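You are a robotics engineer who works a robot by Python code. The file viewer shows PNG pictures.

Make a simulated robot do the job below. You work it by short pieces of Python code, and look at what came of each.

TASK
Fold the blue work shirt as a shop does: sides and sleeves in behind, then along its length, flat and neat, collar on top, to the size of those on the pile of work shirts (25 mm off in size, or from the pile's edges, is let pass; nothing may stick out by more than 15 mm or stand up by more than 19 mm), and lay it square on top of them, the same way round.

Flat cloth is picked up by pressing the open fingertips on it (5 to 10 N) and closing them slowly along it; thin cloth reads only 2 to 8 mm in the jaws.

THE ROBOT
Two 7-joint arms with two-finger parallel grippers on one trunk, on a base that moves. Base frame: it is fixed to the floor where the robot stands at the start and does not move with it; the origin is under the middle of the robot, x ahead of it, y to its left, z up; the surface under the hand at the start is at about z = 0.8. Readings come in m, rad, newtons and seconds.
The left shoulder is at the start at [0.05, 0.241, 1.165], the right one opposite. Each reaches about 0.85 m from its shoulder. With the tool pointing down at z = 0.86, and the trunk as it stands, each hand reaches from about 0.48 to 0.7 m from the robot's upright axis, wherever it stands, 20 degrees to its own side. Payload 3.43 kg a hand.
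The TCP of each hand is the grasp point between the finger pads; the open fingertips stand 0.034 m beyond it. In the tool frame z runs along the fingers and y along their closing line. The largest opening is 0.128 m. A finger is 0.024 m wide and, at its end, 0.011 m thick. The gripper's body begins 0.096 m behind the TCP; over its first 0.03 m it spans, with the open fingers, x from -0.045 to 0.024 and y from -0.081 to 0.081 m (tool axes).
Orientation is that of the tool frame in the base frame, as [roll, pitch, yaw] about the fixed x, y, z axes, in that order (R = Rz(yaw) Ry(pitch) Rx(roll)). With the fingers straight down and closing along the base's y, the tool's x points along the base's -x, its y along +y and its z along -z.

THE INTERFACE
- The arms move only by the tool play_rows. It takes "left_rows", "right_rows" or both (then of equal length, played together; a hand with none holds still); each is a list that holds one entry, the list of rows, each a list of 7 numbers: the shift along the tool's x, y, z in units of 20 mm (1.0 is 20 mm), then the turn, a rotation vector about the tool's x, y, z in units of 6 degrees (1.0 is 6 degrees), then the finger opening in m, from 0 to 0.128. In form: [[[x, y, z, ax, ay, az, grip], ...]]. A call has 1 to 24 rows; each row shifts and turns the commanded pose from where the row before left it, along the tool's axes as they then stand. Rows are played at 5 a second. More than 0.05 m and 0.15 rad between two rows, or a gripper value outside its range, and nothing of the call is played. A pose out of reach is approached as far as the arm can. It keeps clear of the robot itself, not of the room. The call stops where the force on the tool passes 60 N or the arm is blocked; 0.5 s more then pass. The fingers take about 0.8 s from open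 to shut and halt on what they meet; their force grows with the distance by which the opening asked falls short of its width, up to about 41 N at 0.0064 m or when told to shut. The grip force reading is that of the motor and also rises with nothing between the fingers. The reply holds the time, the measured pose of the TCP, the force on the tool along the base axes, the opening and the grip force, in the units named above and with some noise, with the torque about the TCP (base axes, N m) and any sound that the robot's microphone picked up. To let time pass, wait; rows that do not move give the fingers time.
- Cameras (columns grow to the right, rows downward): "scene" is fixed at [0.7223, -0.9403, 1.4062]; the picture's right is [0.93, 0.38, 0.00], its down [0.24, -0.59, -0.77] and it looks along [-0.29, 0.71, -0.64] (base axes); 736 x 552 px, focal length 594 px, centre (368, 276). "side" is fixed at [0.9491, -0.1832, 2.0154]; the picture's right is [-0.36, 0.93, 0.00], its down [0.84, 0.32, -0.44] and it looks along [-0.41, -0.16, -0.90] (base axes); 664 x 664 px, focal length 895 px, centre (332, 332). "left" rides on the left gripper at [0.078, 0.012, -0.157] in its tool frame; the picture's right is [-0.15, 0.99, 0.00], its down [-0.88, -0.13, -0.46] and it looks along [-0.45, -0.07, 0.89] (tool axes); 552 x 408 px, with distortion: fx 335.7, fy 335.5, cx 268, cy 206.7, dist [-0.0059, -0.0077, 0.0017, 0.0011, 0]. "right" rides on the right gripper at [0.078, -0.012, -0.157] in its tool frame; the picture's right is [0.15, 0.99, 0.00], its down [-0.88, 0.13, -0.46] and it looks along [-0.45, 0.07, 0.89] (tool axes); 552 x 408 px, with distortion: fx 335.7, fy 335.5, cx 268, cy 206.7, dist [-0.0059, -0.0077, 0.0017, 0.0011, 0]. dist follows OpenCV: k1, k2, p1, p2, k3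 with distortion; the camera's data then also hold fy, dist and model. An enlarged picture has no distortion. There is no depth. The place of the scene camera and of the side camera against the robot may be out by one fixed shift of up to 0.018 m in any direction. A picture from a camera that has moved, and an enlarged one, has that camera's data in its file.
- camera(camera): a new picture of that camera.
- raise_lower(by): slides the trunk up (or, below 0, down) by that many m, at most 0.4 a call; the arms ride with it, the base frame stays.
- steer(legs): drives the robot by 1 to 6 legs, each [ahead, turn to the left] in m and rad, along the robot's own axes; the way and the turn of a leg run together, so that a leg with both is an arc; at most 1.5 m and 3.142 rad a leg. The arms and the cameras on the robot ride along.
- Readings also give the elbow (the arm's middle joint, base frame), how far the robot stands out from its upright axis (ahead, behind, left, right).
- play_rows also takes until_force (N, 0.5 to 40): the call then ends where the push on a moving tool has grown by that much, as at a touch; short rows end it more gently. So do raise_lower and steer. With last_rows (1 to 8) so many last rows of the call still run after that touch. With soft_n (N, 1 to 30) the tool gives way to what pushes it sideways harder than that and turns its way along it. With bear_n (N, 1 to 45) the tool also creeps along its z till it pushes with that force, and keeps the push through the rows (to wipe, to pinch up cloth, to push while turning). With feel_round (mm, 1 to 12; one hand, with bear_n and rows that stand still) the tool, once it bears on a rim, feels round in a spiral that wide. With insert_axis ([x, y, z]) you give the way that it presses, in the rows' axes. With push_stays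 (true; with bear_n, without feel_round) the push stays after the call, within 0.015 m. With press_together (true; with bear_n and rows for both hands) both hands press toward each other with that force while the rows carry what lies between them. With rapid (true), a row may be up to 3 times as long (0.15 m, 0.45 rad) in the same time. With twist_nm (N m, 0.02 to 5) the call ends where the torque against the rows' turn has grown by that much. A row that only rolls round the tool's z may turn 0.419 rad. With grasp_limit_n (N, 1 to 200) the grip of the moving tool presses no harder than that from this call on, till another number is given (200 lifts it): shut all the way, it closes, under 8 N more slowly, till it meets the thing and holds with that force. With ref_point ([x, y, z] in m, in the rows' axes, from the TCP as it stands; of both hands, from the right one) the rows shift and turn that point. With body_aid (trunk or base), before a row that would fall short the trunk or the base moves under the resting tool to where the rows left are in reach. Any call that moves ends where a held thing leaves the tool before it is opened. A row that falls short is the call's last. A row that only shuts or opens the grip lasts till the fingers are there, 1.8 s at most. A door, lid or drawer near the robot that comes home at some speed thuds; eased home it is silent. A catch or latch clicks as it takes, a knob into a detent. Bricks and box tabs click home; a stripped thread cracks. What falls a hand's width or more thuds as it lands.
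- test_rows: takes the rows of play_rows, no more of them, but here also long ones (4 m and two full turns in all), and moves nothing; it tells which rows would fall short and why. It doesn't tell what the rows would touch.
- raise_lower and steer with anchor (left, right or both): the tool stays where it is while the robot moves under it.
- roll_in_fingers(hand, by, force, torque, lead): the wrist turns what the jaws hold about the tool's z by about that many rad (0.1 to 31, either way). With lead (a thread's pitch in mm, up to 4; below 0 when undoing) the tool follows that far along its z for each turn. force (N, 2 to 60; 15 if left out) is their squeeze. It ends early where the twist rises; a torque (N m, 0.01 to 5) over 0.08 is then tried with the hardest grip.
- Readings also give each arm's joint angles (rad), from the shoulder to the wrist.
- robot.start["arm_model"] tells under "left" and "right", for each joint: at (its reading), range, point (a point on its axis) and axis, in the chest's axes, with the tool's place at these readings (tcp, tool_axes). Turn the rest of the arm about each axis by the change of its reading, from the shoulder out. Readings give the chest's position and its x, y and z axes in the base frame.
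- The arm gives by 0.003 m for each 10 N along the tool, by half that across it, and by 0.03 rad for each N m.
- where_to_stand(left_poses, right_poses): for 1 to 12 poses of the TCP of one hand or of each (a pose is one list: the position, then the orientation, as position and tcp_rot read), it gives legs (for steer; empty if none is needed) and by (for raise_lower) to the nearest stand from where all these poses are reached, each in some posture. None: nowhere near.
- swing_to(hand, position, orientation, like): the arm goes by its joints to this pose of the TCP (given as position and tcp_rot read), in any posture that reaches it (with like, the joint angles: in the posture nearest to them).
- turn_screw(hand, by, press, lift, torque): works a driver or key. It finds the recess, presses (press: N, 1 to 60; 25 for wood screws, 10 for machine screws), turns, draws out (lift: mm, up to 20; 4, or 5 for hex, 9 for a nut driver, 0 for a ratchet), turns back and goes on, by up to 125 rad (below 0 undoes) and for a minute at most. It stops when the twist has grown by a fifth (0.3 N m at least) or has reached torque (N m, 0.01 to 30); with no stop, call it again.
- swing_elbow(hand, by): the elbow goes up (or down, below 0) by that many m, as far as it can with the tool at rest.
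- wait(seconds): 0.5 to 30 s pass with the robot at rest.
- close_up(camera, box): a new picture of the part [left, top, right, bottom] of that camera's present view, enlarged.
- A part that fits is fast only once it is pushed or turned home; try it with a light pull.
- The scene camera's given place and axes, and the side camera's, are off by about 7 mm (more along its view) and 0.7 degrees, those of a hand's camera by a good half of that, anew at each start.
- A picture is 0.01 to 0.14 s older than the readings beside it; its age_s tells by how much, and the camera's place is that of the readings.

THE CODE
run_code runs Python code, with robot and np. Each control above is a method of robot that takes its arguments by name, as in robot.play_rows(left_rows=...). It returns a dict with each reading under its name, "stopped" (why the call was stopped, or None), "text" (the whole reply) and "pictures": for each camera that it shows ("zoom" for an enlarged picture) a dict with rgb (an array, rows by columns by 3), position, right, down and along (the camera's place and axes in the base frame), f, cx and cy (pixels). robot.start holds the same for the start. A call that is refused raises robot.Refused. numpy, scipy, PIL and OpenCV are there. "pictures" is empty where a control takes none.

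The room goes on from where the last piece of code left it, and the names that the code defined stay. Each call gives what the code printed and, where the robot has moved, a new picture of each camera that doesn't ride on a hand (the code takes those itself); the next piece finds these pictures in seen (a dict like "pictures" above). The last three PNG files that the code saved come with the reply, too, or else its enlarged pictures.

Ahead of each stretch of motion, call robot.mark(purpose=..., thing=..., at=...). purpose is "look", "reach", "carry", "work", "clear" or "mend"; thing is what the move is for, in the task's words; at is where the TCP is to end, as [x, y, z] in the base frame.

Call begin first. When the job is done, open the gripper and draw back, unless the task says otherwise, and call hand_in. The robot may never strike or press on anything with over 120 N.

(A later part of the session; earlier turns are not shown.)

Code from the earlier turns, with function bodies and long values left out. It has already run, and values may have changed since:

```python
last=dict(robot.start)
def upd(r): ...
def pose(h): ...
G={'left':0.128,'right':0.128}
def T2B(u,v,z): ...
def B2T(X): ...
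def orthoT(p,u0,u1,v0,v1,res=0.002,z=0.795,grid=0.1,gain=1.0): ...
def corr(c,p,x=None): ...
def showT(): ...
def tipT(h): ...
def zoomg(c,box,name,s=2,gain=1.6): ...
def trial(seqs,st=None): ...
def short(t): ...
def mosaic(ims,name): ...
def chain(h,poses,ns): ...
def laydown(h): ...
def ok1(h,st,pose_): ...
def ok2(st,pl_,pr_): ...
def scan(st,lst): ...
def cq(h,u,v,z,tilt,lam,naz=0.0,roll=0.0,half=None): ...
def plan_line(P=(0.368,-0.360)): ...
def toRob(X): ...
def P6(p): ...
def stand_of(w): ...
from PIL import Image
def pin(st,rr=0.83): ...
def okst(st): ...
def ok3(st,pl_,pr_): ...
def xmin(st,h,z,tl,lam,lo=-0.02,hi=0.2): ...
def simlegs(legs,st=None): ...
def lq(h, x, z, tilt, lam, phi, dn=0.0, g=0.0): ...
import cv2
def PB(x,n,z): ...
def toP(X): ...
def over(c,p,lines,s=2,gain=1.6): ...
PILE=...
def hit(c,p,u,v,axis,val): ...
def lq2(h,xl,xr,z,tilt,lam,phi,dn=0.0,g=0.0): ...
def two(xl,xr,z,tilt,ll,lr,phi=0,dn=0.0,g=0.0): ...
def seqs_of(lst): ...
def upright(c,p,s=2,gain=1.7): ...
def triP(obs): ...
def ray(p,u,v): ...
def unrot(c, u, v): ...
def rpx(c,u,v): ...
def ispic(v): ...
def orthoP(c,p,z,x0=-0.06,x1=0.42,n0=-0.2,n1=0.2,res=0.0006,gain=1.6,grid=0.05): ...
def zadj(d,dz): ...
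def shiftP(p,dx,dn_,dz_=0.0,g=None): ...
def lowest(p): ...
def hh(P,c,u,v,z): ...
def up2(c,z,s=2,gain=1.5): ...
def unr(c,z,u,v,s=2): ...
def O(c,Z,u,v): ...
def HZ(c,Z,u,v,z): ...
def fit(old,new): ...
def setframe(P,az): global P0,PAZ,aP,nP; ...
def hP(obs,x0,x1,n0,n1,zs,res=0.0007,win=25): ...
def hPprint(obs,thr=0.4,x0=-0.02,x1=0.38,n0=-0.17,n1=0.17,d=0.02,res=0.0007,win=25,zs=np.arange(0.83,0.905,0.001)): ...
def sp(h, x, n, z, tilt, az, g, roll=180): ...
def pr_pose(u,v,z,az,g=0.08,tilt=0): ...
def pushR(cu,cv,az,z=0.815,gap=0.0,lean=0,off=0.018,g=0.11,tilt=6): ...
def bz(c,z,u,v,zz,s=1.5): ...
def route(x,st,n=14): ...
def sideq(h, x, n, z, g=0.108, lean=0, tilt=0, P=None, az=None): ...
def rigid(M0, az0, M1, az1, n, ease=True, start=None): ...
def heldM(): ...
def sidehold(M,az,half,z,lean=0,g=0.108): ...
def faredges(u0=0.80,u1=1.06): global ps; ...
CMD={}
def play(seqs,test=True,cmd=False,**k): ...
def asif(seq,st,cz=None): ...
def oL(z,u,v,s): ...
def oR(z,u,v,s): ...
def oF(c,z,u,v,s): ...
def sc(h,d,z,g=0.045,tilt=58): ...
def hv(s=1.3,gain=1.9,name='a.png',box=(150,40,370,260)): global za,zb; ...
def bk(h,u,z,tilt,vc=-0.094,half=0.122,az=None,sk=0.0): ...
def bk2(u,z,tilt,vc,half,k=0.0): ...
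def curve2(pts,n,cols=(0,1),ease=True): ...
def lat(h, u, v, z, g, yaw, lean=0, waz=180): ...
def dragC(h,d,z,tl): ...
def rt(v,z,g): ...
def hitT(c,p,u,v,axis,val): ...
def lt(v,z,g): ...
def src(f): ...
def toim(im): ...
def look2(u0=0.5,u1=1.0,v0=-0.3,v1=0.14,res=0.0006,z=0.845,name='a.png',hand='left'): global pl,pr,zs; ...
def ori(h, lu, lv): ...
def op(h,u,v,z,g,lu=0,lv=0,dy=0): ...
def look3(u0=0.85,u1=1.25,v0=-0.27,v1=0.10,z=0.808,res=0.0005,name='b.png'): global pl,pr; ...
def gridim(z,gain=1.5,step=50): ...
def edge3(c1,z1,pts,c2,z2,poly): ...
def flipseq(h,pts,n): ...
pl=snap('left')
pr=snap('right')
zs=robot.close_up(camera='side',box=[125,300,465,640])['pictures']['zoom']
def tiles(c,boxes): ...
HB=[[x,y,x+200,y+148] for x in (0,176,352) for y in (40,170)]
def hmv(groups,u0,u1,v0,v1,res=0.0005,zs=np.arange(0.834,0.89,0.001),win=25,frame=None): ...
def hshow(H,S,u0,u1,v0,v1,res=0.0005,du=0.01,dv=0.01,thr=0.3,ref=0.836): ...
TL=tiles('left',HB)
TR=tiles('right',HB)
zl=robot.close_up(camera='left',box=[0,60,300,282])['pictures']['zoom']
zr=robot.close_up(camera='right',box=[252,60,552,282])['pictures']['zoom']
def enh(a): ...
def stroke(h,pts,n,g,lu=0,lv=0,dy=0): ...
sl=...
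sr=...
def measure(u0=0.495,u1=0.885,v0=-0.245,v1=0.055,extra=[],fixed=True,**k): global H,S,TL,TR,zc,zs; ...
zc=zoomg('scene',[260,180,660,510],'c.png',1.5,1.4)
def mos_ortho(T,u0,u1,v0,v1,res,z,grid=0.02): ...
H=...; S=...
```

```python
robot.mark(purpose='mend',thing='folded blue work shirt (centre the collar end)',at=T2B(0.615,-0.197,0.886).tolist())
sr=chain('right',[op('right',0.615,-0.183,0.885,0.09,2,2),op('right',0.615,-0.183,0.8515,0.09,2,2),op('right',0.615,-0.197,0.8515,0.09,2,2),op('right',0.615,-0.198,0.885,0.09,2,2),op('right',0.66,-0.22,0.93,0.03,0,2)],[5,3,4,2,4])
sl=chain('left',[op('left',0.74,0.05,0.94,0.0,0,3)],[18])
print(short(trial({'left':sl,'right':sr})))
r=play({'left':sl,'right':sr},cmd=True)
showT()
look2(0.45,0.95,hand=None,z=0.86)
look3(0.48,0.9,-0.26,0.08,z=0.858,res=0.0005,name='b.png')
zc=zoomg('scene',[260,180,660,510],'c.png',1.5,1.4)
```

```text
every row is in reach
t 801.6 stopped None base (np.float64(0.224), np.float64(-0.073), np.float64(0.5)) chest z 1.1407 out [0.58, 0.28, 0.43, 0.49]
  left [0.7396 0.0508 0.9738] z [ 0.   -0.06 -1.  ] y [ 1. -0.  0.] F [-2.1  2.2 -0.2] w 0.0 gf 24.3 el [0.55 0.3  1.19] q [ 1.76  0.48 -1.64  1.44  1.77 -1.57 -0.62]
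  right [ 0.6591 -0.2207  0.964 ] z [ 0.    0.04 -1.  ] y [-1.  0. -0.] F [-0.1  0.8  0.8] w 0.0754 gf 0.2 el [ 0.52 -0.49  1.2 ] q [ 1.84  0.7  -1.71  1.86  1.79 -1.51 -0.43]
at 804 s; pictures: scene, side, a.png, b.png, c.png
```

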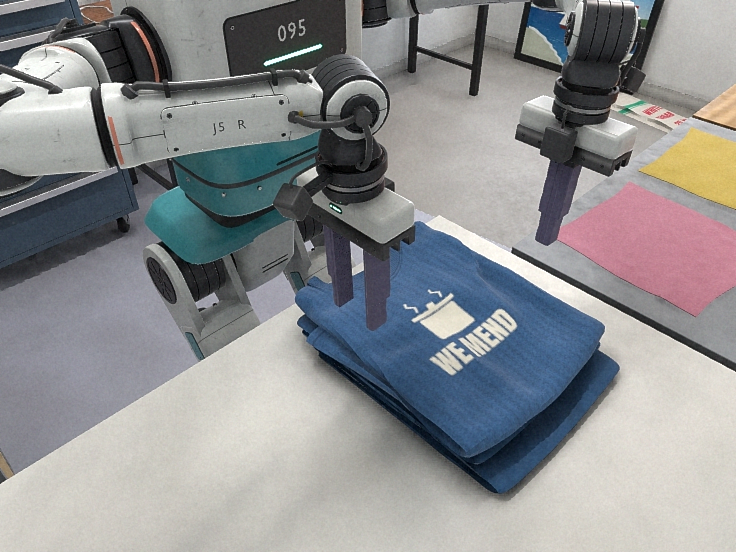

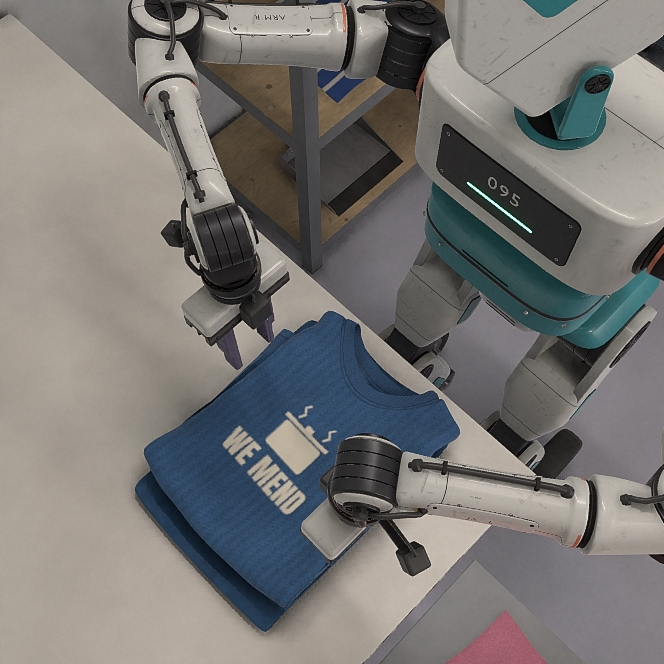

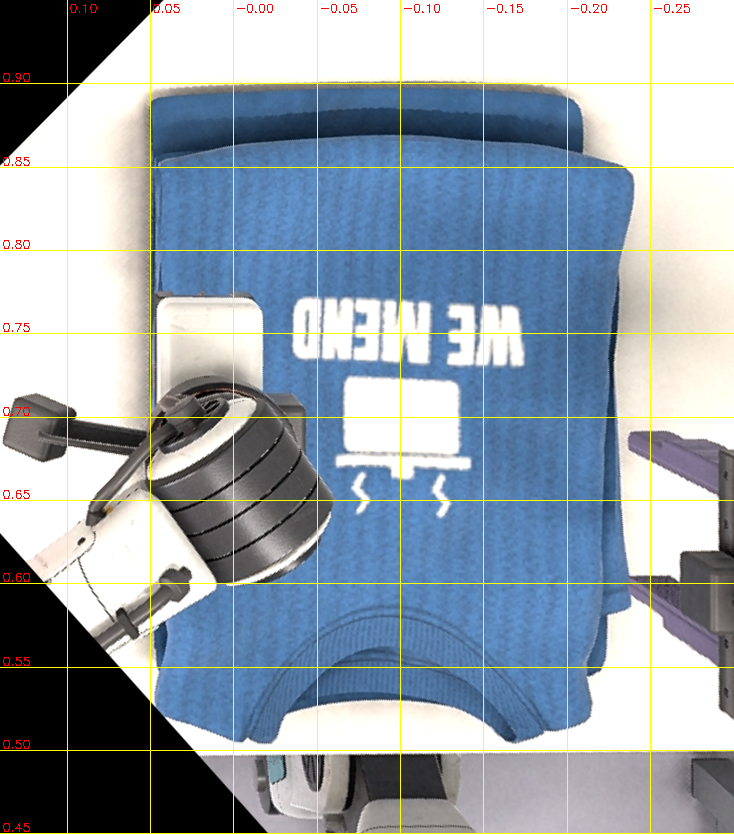

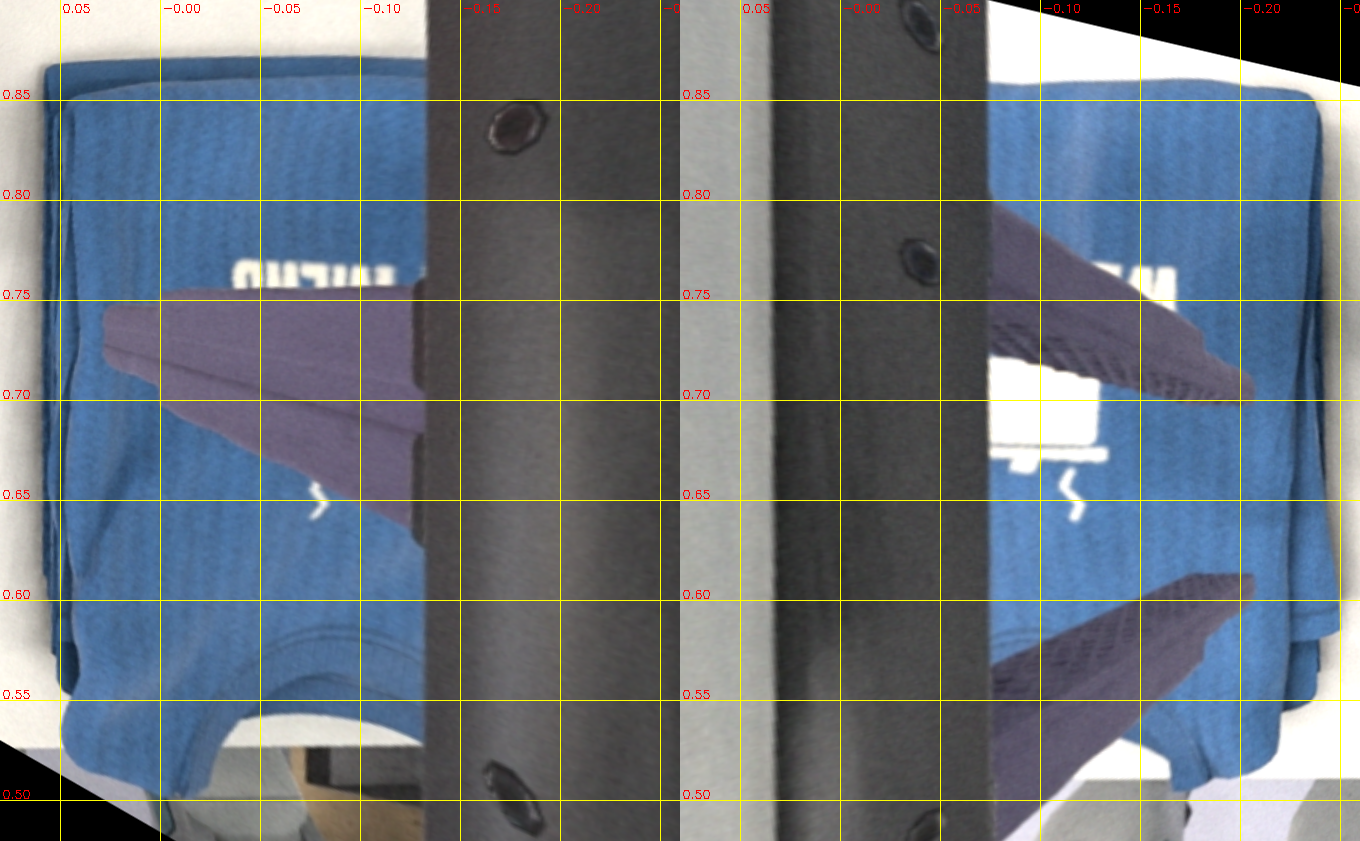

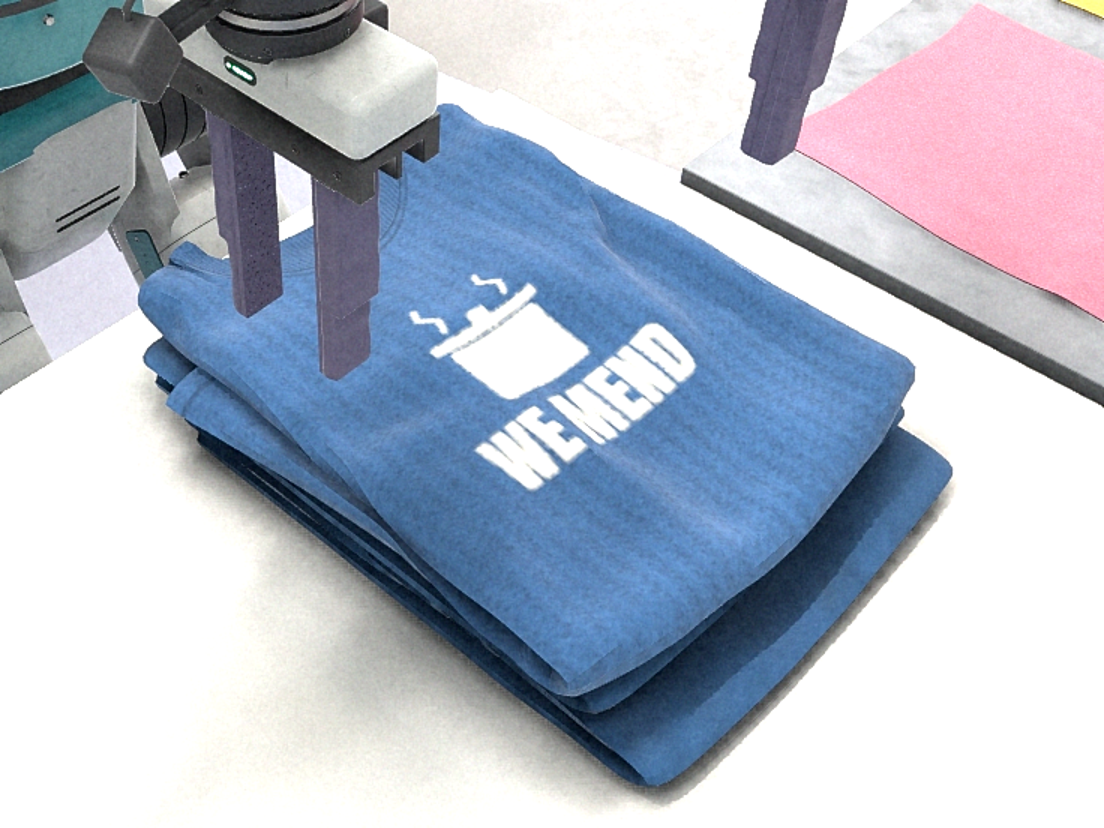

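```python
def fixedtiles(): return [tiles('side',[[x,y,x+125,y+125] for x in(125,235,345) for y in(300,410,520)]),tiles('scene',[[x,y,x+130,y+98] for x in(285,400,515) for y in(215,305,395)])]
TL=tiles('left',HB); TR=tiles('right',HB); FT=fixedtiles()
H,S=hmv([TL,TR]+FT,0.495,0.885,-0.245,0.055,res=0.0007,win=27,zs=np.arange(0.840,0.882,0.001))
hshow(H,S,0.495,0.885,-0.245,0.055,res=0.0007,thr=0.3)
Image.fromarray(cv2.applyColorMap(np.clip((H-0.84)/0.04*255,0,255).astype(np.uint8),cv2.COLORMAP_JET)[...,::-1]*(S>0.25)[...,None].astype(np.uint8)).resize((856,1114)).save('a.png')
```

```text
50   40   30   20   10   -0  -10  -20  -30  -40  -50  -60  -70  -80  -90 -100 -110 -120 -130 -140 -150 -160 -170 -180 -190 -200 -210 -220 -230 -240
0.880    .    .    .    .    .    9    .   27    .   19   24   27   27   25   18   18   18   18   18   22    6    6    8    8    9   11    .    .    .    .
0.870    .    .   13   12   12    .   13   13   32   13   12   30   30   10   10   11   11   12   12   17   17   19    .    8    7    6    .    .    .    .
0.860    .    .   13   14    .    .   14   13   13   13   12   11   38    .    .    .    .    .    .    .    .    .    .    .    .    .    .    .    .    .
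0.850    .    .    .    .    .    .    .   21    .    .    .    .   18   18    .    .    .    .    .    .    .    .    .    .    .    .    .    .    .    .
0.840    .    .   27   28    .   23   22   22    .    .    .    .    .    .    .    .    .    .    .    .   13   14   14    .    .   29   30   30    .   20
0.830    .    .   26   26   23   22   21   20   21   20    .   16    .    .   13    .    .    .    .    .   13   13   13    .    .    .   29   30    .   20
0.820   42    .   25   23    .   20   19   19   19    .    .    .   13   13   13    .    .    .    .    .   11   11   11   11   12    .    .   30   18   19
0.810   17   24   25   22   19   18   18   18   18   17    .    .   35   34   13    .    .    .    .    .    9    9   10   11   12   14    .   29    .    .
0.800    .   24   25    .   18   17   17   17   17   16    .   12   35   35   13    .    .    .    .    .    8    9   10    .   25   14   14   29    .    .
0.790   42    .   25    .   18   17   17   16   16   16   14   14   14   35   14    .    .    .    .    .    8    9   10    .   13   14   28    .    .    .
0.780    .    .   26    .   18   17   17   17   17   17   38   15   37   14   14   14    .    .   24    .    9    9   10   12   13   27   27    .   12   35
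0.770    .    .    .    .   44   26   17   17    .   18    .   15   15    .   15   15    .    .    .    .    9    .    .   12   27   27   26   24   13   34
0.760    .    .    .    8   44   27    .    .    .    .    .    .    .    .    .    .    .    .    .    .    .    .   13   27   27    .   25    .    5   30
0.750    .   18    .    .    .    .    .    .    .    .    .    .    .    .    .    .    .    .    .    .    .    .    .   27   27   25   25    4    5    .
0.740    9    9    .    .    .    .    .    .    .    .    .    .    .    .    .    .    .    .    .    .    .    .   12   27   27   26   25    5    5    .
0.730    .    .    .    .    .    .    .    .    .    .    .    .    .    .    .    .    .    .    .    .   27   27   27   27   27   26   25    6    5   36
0.720    .    .    .    .    .    .    .    .    .    .    .    .    .    .    .    .    .    .    .   27   27   27   27   26   26   26   25    7    4   39
0.710    .    .    .    .    .    .    .    .    .    .    .    .    .    .    .    .    .    .    .   27   26   26   27   27   26   25   24    7    4   39
0.700    .    .    .    .    .    .    .    .    .    .    .    .    .    .    .    .    .    .    .   27   26   26    .    .   26   25   24    7    .   40
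0.690    .    .    .    .    .    .    .    .    .    .    .    .    .    .    .    .    .    .    .   28   27   24   23   22    .    .   23    6   44   42
0.680    .    .    .    .    .    .    .   29   29    .    .    .    .    .    .    .    .    .    .   29   28   12   23   21   20   20   20    6   15   43
0.670    .    .    .    .    .    .   12   28   29   30   30   30    .    .    .    .    .    .    .    .   14   25   23   20   19   19   20    5   15   44
0.660    .    .    .   27   27   28    .   27   28   29   30   30   29    .    .    .    .    .    .    .    .    .   21   20   19   19   20    6   16    .
0.650    .    .    .   26   27   27   42   26   27   29   29   29   27   27    .    .    .    .    .    .    .   21   20   20   20   20   20    6   16    .
0.640    .    .    .    .   26   26   26   26   26    .   46   26   25   25   25   26   27   27    .    .   22   21    8    8   20   20   21    7    .    .
0.630    .    .    .    .   26   26   26   25   25    .   26   24   23   23   24   25   26   26    .   21   21   22    8    8   21   22   23    7    7    .
0.620    .    .    .   19   27   27   25   24   24    .   23   22   22   22   23    .    .    .    9   20    .    .    .   23   23   24   24    .    8    9
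0.610    .    .    .   19   27   27   17   24   23   22   22   21   20   20   21    .    .   19   19    .    .    .   23   24   24   26   26    .    .    7
0.600    .    .    .   29   27   26   25   23   21   20   19   18   18   19   19   19   19   19   18    .    .    .   23   24   25   26   26   10    8    5
0.590    .    .   10   30   28   26   25   22   19   19   18   17   17   17   18   18   19   19   19    .    .   21   23   24   25   26   26    9    8    4
0.580    .    .   35   35   30   28   25    .   18   17   16   16   16   16   18   19   23   20   19    .   20   21   35   23   24   23    .    8    7    4
0.570    .    .   35   34   30    .    .   18   17   16   15   15   15   15   16   17   18   21   18   19   21   20   21   21   20   21    .    .    .    .
0.560    .    .    .    .    .    .   20   18   17   16   15   14   14   15   15    .    .    .   18    .   20   20   20   18   19   21    4    .    .    .
0.550    .    .   28    .    .   22   19   18   17   16   15   14   14    .    .    .    6    .   17    .   20   20   19   19   20   23    5    8    .    .
0.540    .   27   27   24   23   21   21   19   18   16   15   14   14    .    .    .    .    .   17   17   18    .    .    .   23   24   10    .    .    .
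0.530    .   26   26   25   24   23   23   22   20    .    .    .    .    .    .    .    .    .    .   17   17    .    .    .   22   24    .    .    .    .
0.520    .    .   26   26   26   25   25    .    .    .    .    .    .    .    .    .    .    .    .    .    .    .    .    .   23   23    .    .    .    .
0.510    .    .    .    .   26   26   27    .    .    .    .    .    .    .    .    .    .    .    .    .    .    .    .    .    .    .    .    .    .    .
0.500    .    .    .    .    .    .    .    .    .    .    .    .    .    .    .    .    .    .    .    .    .    .    .    .    .    .    .    .    .    .
at 804 s; pictures: a.png
```

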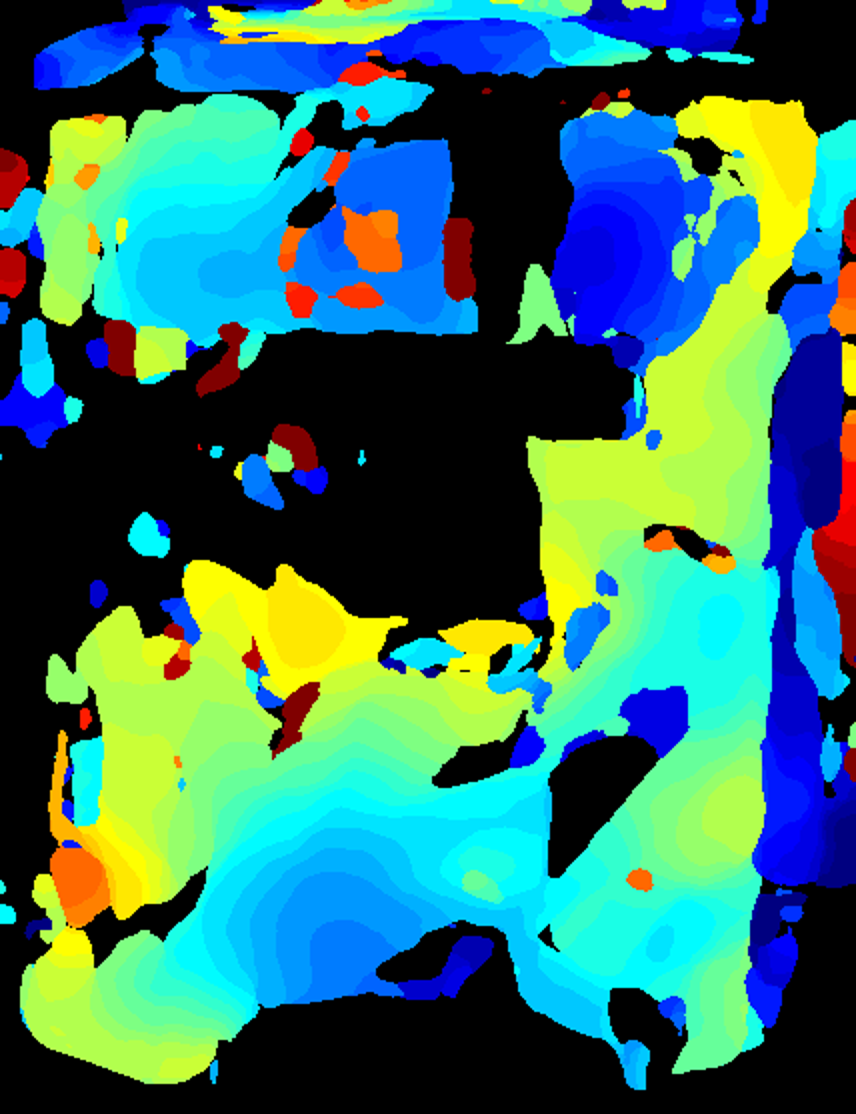

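```python
robot.mark(purpose='work',thing='folded blue work shirt (pat the left edge flat)',at=T2B(0.644,0.028,0.886).tolist())
sl=chain('left',[op('left',0.644,0.026,0.89,0.121,0,2),op('left',0.644,0.027,0.852,0.121,0,2),op('left',0.644,0.027,0.852,0.121,0,2)],[6,3,1])
r=play({'left':sl},cmd=True,grasp_limit_n=200)
showT(); print(tipT('left'))
sl=chain('left',[op('left',0.644,0.028,0.89,0.121,0,2),op('left',0.66,0.075,0.935,0.121,0,3)],[3,4])
r=play({'left':sl},cmd=True)
TL=tiles('left',HB); TR=tiles('right',HB); FT=fixedtiles()
H,S=hmv([TL,TR]+FT,0.495,0.885,-0.105,0.055,res=0.0007,win=27,zs=np.arange(0.846,0.878,0.001))
hshow(H,S,0.495,0.885,-0.105,0.055,res=0.0007,thr=0.25)
look3(0.48,0.9,-0.26,0.08,z=0.858,res=0.0005,name='b.png')
zc=zoomg('scene',[260,180,660,510],'c.png',1.5,1.4)
```

```text
t 806.5 stopped None base (np.float64(0.224), np.float64(-0.073), np.float64(0.5)) chest z 1.1416 out [0.5, 0.28, 0.45, 0.49]
  left [0.6437 0.027  0.8862] z [-0.   -0.04 -1.  ] y [ 1.  0. -0.] F [-3.6  2.2  2.3] w 0.121 gf 0.1 el [0.54 0.32 1.16] q [ 1.66  0.55 -1.75  1.86  1.62 -1.39 -0.27]
  right [ 0.6593 -0.2207  0.9636] z [ 0.    0.04 -1.  ] y [-1.  0. -0.] F [0.2 0.4 1.1] w 0.0304 gf 0.0 el [ 0.52 -0.49  1.2 ] q [ 1.83  0.7  -1.71  1.86  1.78 -1.51 -0.43]
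[0.64359694 0.02574193 0.85222459]
        50   40   30   20   10   -0  -10  -20  -30  -40  -50  -60  -70  -80  -90 -100
0.880    .    .    .    .    .   10   13   11   18   10   27   27   27   22   16   18
0.870    .    .    .    .    .    .   15   22   22   24   25   24   23   21   18   18
0.860    .    .    .    .    .    .   22   22   21   28   27   25   25   26   27   26
0.850    .    .    .    .    .    .   23   22   30   30   30    .   39    .    .    .
0.840   32   31   28   27    .   23   22    .   31   30   30   38    .    .    .    .
0.830   34   30   27    .   23   22   20   30   30   30    .   24   24    .    .    .
0.820   33   29   26   23   22   20   28    .    .    .    .    .    .    .    .    .
0.810   33   29   26    .    .   39   27   26   26   25    .   22   21   32   33   33
0.800   33   10   26    .   42   26   26   26   25   24   23   22   22   33   33   13
0.790   35   29   26   42   42   27   26   26   25   25   24   23   13   34   13   35
0.780   36   26   26   42   42   17   27   26   26   26   26   14   14   14   14   36
0.770   37    .    .   42   42   28   28   27   36    .    .    .   14    .   14   15
0.760    .   17   27   42   42   28   28   28   37    .    .    .    .    .    .    .
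0.750    .   17   28    .    .   18   18   27   28    .    .    .    .    .    .    .
0.740    .   17   29   42   18   18    .    .   28    .    .    .    .    .    .    .
0.730   17   18   28   42   18   18   26   28   29   25   24   20   18   18   17   17
0.720   17   17   27   41   18   18   26   28   29   25   24   20   19    .    .    .
0.710    .   27    .   41   18   18   27   29   29   28   10   10    .    .    .    .
0.700   14    .    .   19   18   18   30   30   29   29   28   10    .    .    .    .
0.690   13    .   23   20   18    .   30   29   29   30   29    .    .    .    .    .
0.680    .    .    .   20   27   27   30   28   29   30   30   29    .    .    .    .
0.670    .    .   15    .   27   28   29   28   28   29   30   29   29   29    .    .
0.660    .    .   14   28   29   28   27   27   28   29   30   30   29   29   29    .
0.650   11    .    .   29   29   27   26   26   27   29   29   29   27   27   27    .
0.640    .    .    .   29   28   27   26   25   25   28   28   26   25   25   25   25
0.630    .    .   22   29   28   27   26   25   25   26   26   25   23   23   24   24
0.620    .    .    .   28   28   28   25   24   24   24   23   22   22   22   23   24
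0.610    .    .   12   28   28   28   25   24   23   23   22   20   20   20   21   20
0.600    .    .   29   29   28   10   24   23   21   19   19   18   18   18   18   18
0.590    .    .   30   29   27   10   24   23   19   18   17   16   16   17   18   18
0.580    .    .   30   11   27   26   23   19   18   16   15   15   15   16   17   18
0.570    .    .    .    .   10    .    .   18   17   15   14   14   14   14   15   16
0.560    .    .    .    .    .    .    .   17   16   14   13   13   14   14   10   10
0.550    .    .    .    .    .    .   18   17   16   14   13   13   13   12   12   11
0.540    .    .    .    .    .    .    .   18   16   15   14   13   12   12   12   11
0.530    .    .    .    .    .    .    .    .   19    .   13    .    .    .    .    .
0.520    .    .    .    .    .    .    .    .    .    .    .    .    .    .    .    .
0.510    .    .    .    .    .    .    .    .    .    .    .    .    .    .    .    .
0.500    .    .    .    .    .    .    .    .    .    .    .    .    .    .    .    .
at 808 s; pictures: scene, side, b.png, c.png
```

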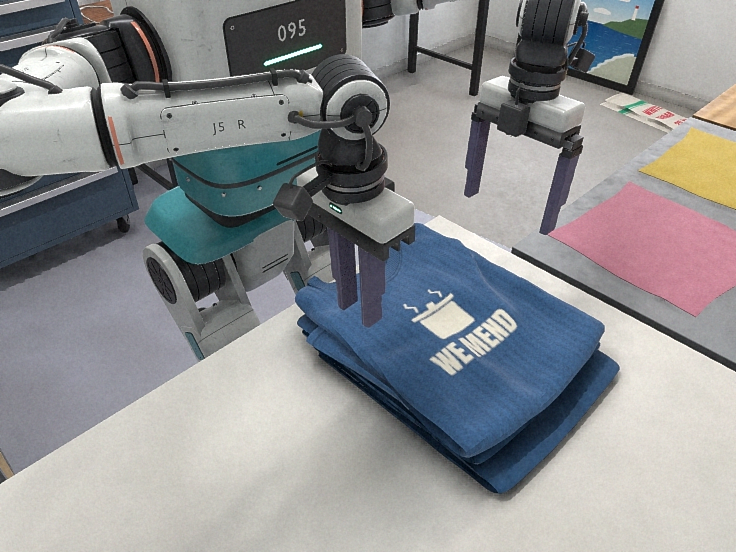

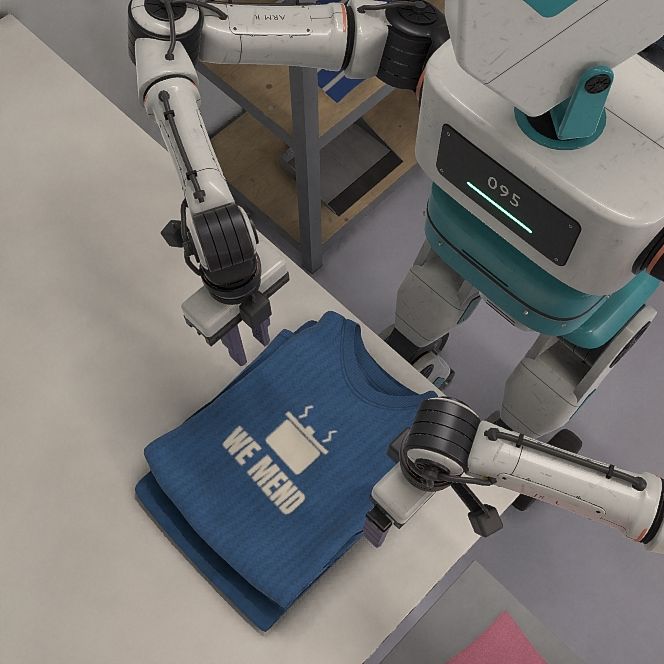

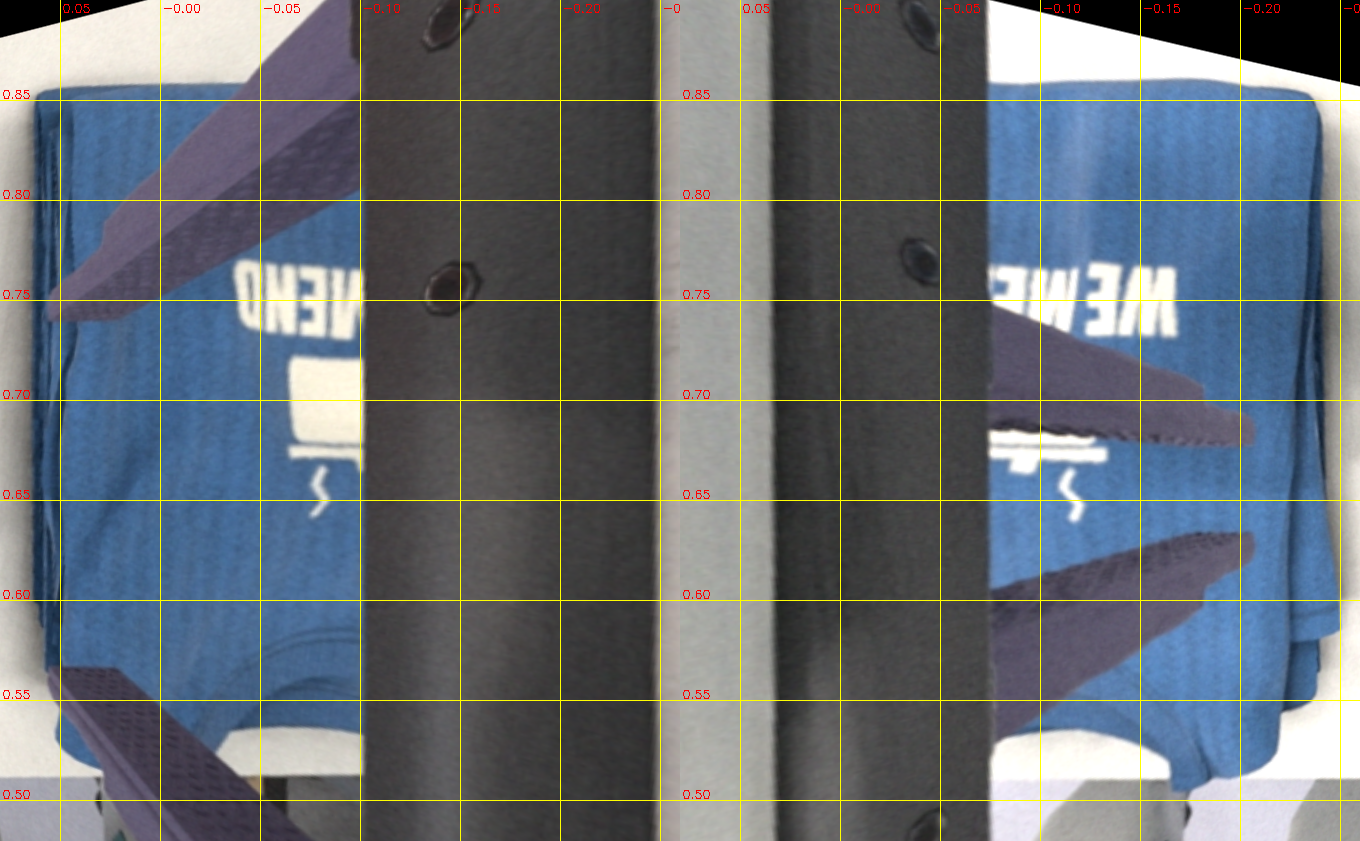

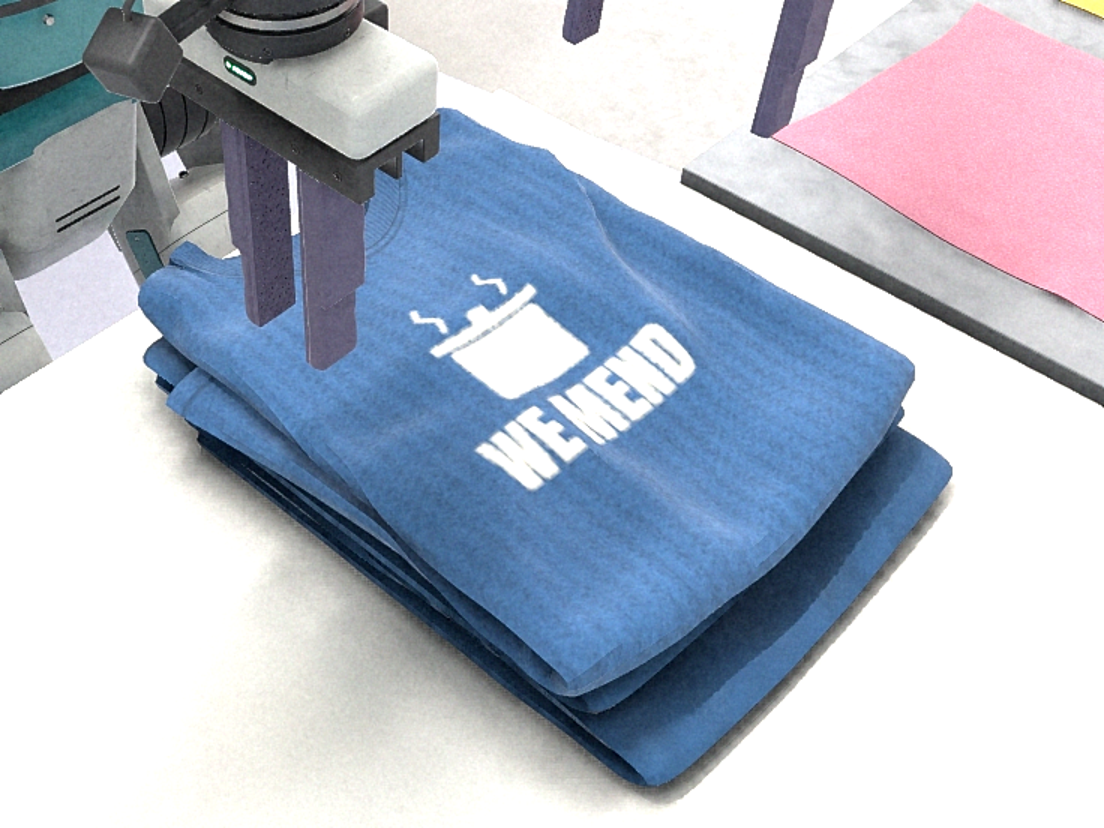

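```python
for bu in (0.06,0.04):
    st=(bu,-0.072,0.3); d=bu-0.222
    T={}
    for h,v in(('left',0.021),('right',-0.209)):
        p0=tipT(h); 
        pts=[[p0[0]+d,p0[1],p0[2],0],[0.487,v,0.90,22],[0.485,v,0.85,45],[0.492,v,0.817,55]]
        cc=curve2(pts,14,cols=(0,2))
        T[h]=[op(h,p[0],p[1],p[2],0.0,p[3],2) for p in cc]
    print(bu,short(trial(T,st)))
print(tipT('left'),tipT('right'))
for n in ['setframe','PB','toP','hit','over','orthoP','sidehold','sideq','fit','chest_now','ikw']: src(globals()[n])
print(PILE)
```

```text
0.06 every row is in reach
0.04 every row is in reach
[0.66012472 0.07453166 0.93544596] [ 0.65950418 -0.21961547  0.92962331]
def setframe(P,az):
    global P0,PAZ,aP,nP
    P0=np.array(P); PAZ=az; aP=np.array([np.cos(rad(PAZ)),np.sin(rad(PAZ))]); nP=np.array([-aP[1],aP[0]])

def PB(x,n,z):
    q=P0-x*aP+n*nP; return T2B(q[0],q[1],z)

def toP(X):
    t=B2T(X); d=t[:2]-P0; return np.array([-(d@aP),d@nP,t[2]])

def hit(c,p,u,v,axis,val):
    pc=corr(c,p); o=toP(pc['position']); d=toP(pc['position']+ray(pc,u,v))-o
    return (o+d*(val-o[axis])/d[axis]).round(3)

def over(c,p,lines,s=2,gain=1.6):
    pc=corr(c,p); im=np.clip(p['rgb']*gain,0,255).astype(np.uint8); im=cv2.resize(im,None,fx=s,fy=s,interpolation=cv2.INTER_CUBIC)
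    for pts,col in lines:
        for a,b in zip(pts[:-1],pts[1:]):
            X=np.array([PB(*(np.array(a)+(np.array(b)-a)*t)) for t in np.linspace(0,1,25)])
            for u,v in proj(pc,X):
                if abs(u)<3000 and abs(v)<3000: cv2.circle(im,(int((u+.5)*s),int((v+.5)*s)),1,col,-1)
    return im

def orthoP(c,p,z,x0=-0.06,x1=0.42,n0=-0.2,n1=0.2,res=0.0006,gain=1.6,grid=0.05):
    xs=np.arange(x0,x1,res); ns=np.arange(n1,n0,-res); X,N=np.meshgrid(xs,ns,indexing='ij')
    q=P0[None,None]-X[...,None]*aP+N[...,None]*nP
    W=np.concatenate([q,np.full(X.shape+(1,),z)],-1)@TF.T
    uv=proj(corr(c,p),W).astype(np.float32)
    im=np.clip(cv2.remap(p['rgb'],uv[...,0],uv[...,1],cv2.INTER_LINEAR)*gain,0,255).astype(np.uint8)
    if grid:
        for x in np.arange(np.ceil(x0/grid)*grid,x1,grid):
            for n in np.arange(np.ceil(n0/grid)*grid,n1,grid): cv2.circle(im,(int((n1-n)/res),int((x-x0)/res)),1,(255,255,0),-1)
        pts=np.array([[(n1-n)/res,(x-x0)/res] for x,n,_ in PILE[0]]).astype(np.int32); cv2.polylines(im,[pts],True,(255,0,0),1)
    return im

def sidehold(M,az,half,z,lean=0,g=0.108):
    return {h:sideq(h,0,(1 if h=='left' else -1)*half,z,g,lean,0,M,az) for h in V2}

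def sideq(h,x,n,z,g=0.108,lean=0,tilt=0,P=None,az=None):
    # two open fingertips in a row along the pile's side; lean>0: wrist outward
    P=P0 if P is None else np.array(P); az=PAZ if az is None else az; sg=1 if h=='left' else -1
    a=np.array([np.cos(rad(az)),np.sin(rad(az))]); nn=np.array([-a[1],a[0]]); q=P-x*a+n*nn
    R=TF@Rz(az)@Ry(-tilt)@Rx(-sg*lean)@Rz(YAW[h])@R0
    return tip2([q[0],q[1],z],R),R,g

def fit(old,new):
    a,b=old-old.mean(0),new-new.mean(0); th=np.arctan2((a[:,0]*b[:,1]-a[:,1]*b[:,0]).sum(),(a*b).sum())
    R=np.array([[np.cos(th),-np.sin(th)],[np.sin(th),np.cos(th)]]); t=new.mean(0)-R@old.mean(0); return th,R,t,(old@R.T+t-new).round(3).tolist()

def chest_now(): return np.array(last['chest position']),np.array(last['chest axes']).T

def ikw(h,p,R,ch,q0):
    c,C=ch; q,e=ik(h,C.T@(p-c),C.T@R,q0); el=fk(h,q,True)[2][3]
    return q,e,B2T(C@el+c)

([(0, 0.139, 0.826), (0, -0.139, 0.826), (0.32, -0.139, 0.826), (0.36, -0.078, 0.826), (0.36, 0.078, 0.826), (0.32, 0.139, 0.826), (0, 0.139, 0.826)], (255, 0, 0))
at 808 s; pictures: scene, side
```

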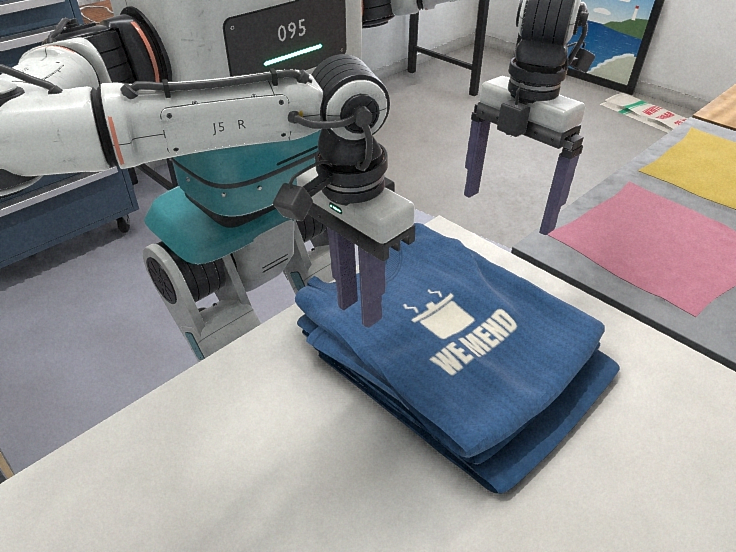

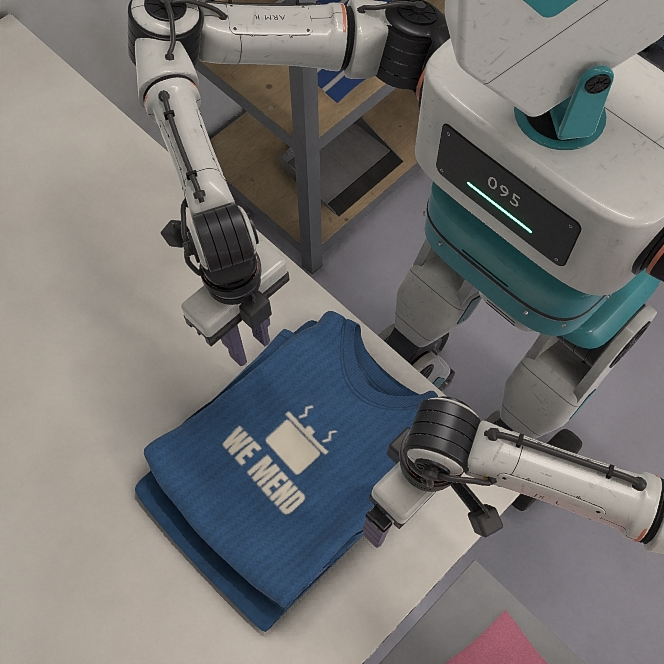

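```python
robot.mark(purpose='reach',thing='pile of work shirts',at=T2B(0.464,0.021,0.836).tolist())
upd(robot.steer(legs=[[-0.17,0.0]]))
for h in('left','right'): CMD[h]=(*pose(h),G[h])
T={}
for h,v in(('left',0.021),('right',-0.209)):
    p0=tipT(h)
    cc=curve2([[p0[0],p0[1],p0[2],0],[0.485,v,0.90,22],[0.484,v,0.85,45],[0.492,v,0.817,55]],14,cols=(0,2))
    T[h]=[op(h,p[0],p[1],p[2],0.0,p[3],2) for p in cc]
r=play(T,cmd=True)
showT(); print(B2T(last['chest position']).round(4),tipT('left'),tipT('right'))
hv(1.4,1.7,box=(150,60,370,280))
zc=zoomg('scene',[260,230,420,380],'c.png',1.3,1.7)
look2(0.45,0.95,hand=None,z=0.83,name='b.png')
```

```text
t 814.0 stopped None base (np.float64(0.049), np.float64(-0.074), np.float64(0.3)) chest z 1.1402 out [0.45, 0.28, 0.41, 0.48]
  left [0.4646 0.0223 0.8367] z [ 0.82 -0.03 -0.58] y [0.58 0.03 0.82] F [-2.9  1.9  1.5] w 0.0 gf 24.4 el [0.39 0.27 1.11] q [ 1.49  0.38 -2.22  2.33  0.2  -1.69  0.67]
  right [ 0.4653 -0.2096  0.8368] z [ 0.82  0.03 -0.57] y [-0.57  0.03 -0.82] F [-0.1  0.3  1.6] w 0.0 gf 31.5 el [ 0.36 -0.47  1.1 ] q [ 1.44  0.61 -2.23  2.4   0.05 -1.63  0.57]
[ 0.0514 -0.0718  1.1402] [0.49234051 0.02143326 0.81706345] [ 0.4931089  -0.20869508  0.81730458]
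at 814 s; pictures: scene, side, a.png, c.png, b.png
```

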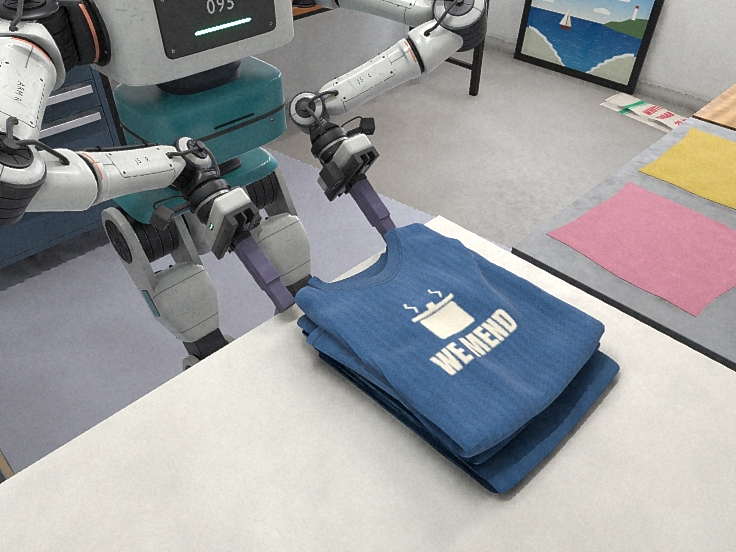

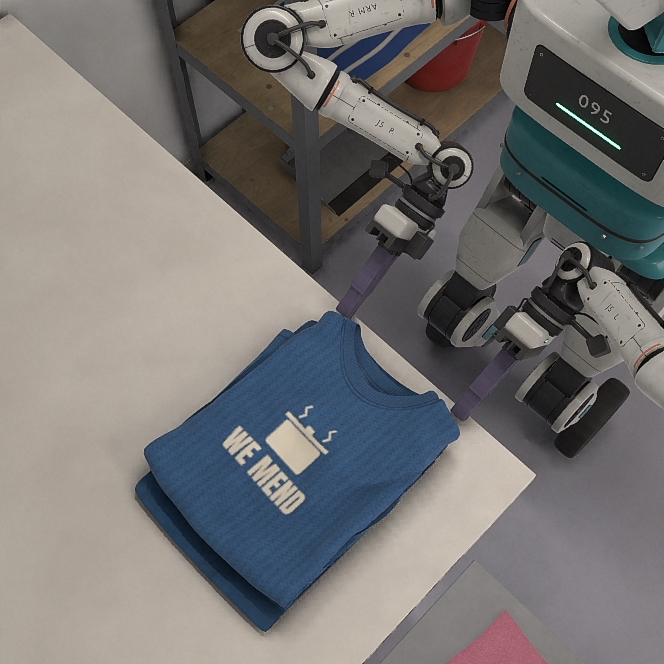

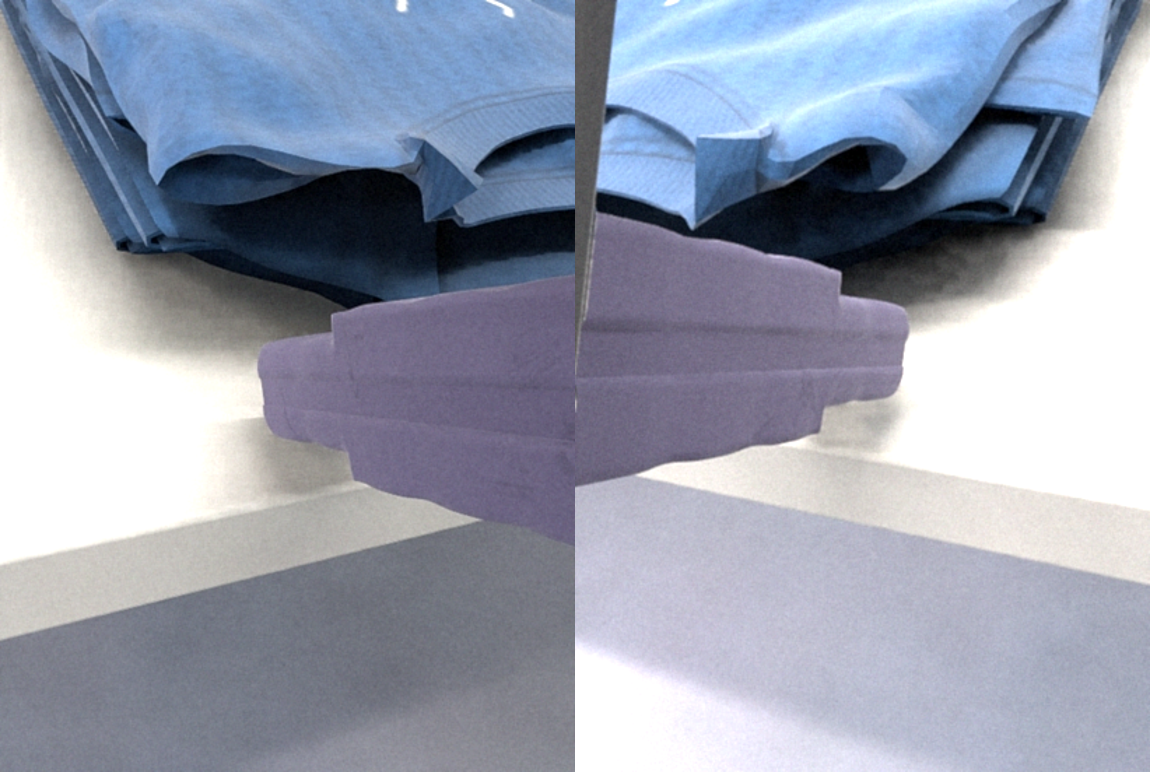

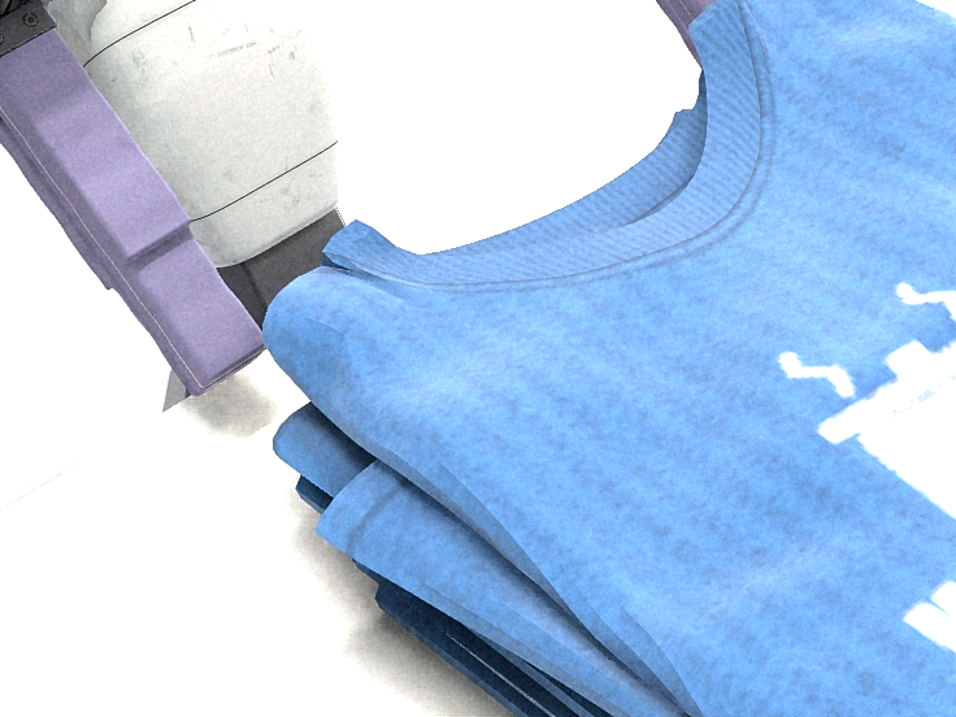

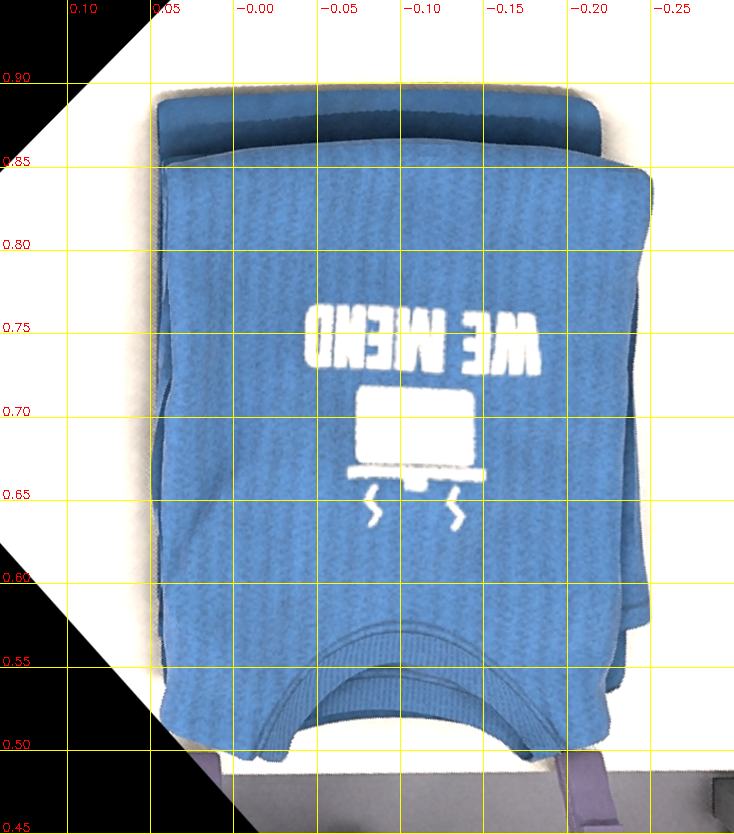

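```python
robot.mark(purpose='carry',thing='pile of work shirts (slide back to its place)',at=T2B(0.64,0.021,0.836).tolist())
T={h:chain(h,[op(h,0.545,v,0.817,0.0,55,2)],[8]) for h,v in(('left',0.021),('right',-0.209))}
r=play(T,cmd=True,until_force=14)
showT(); print(tipT('left'),tipT('right'))
hv(1.4,1.7,box=(150,60,370,280))
zc=zoomg('scene',[260,230,420,380],'c.png',1.3,1.7)
look2(0.45,0.98,hand=None,z=0.83,name='b.png')
```

```text
t 816.6 stopped None base (np.float64(0.049), np.float64(-0.074), np.float64(0.3)) chest z 1.1412 out [0.5, 0.28, 0.42, 0.48]
  left [0.5174 0.0222 0.8371] z [ 0.82 -0.03 -0.58] y [0.58 0.03 0.82] F [-4.5  2.4  0.7] w 0.0 gf 24.8 el [0.39 0.28 1.12] q [ 1.53  0.42 -2.19  2.19  0.24 -1.5   0.59]
  right [ 0.5184 -0.2097  0.8369] z [ 0.82  0.03 -0.57] y [-0.57  0.03 -0.82] F [-0.9  0.4  1.5] w 0.0 gf 31.8 el [ 0.36 -0.48  1.11] q [ 1.51  0.62 -2.2   2.26  0.12 -1.45  0.52]
[0.54515891 0.02130538 0.81746345] [ 0.54624204 -0.20879229  0.81740458]
at 817 s; pictures: scene, side, a.png, c.png, b.png
```

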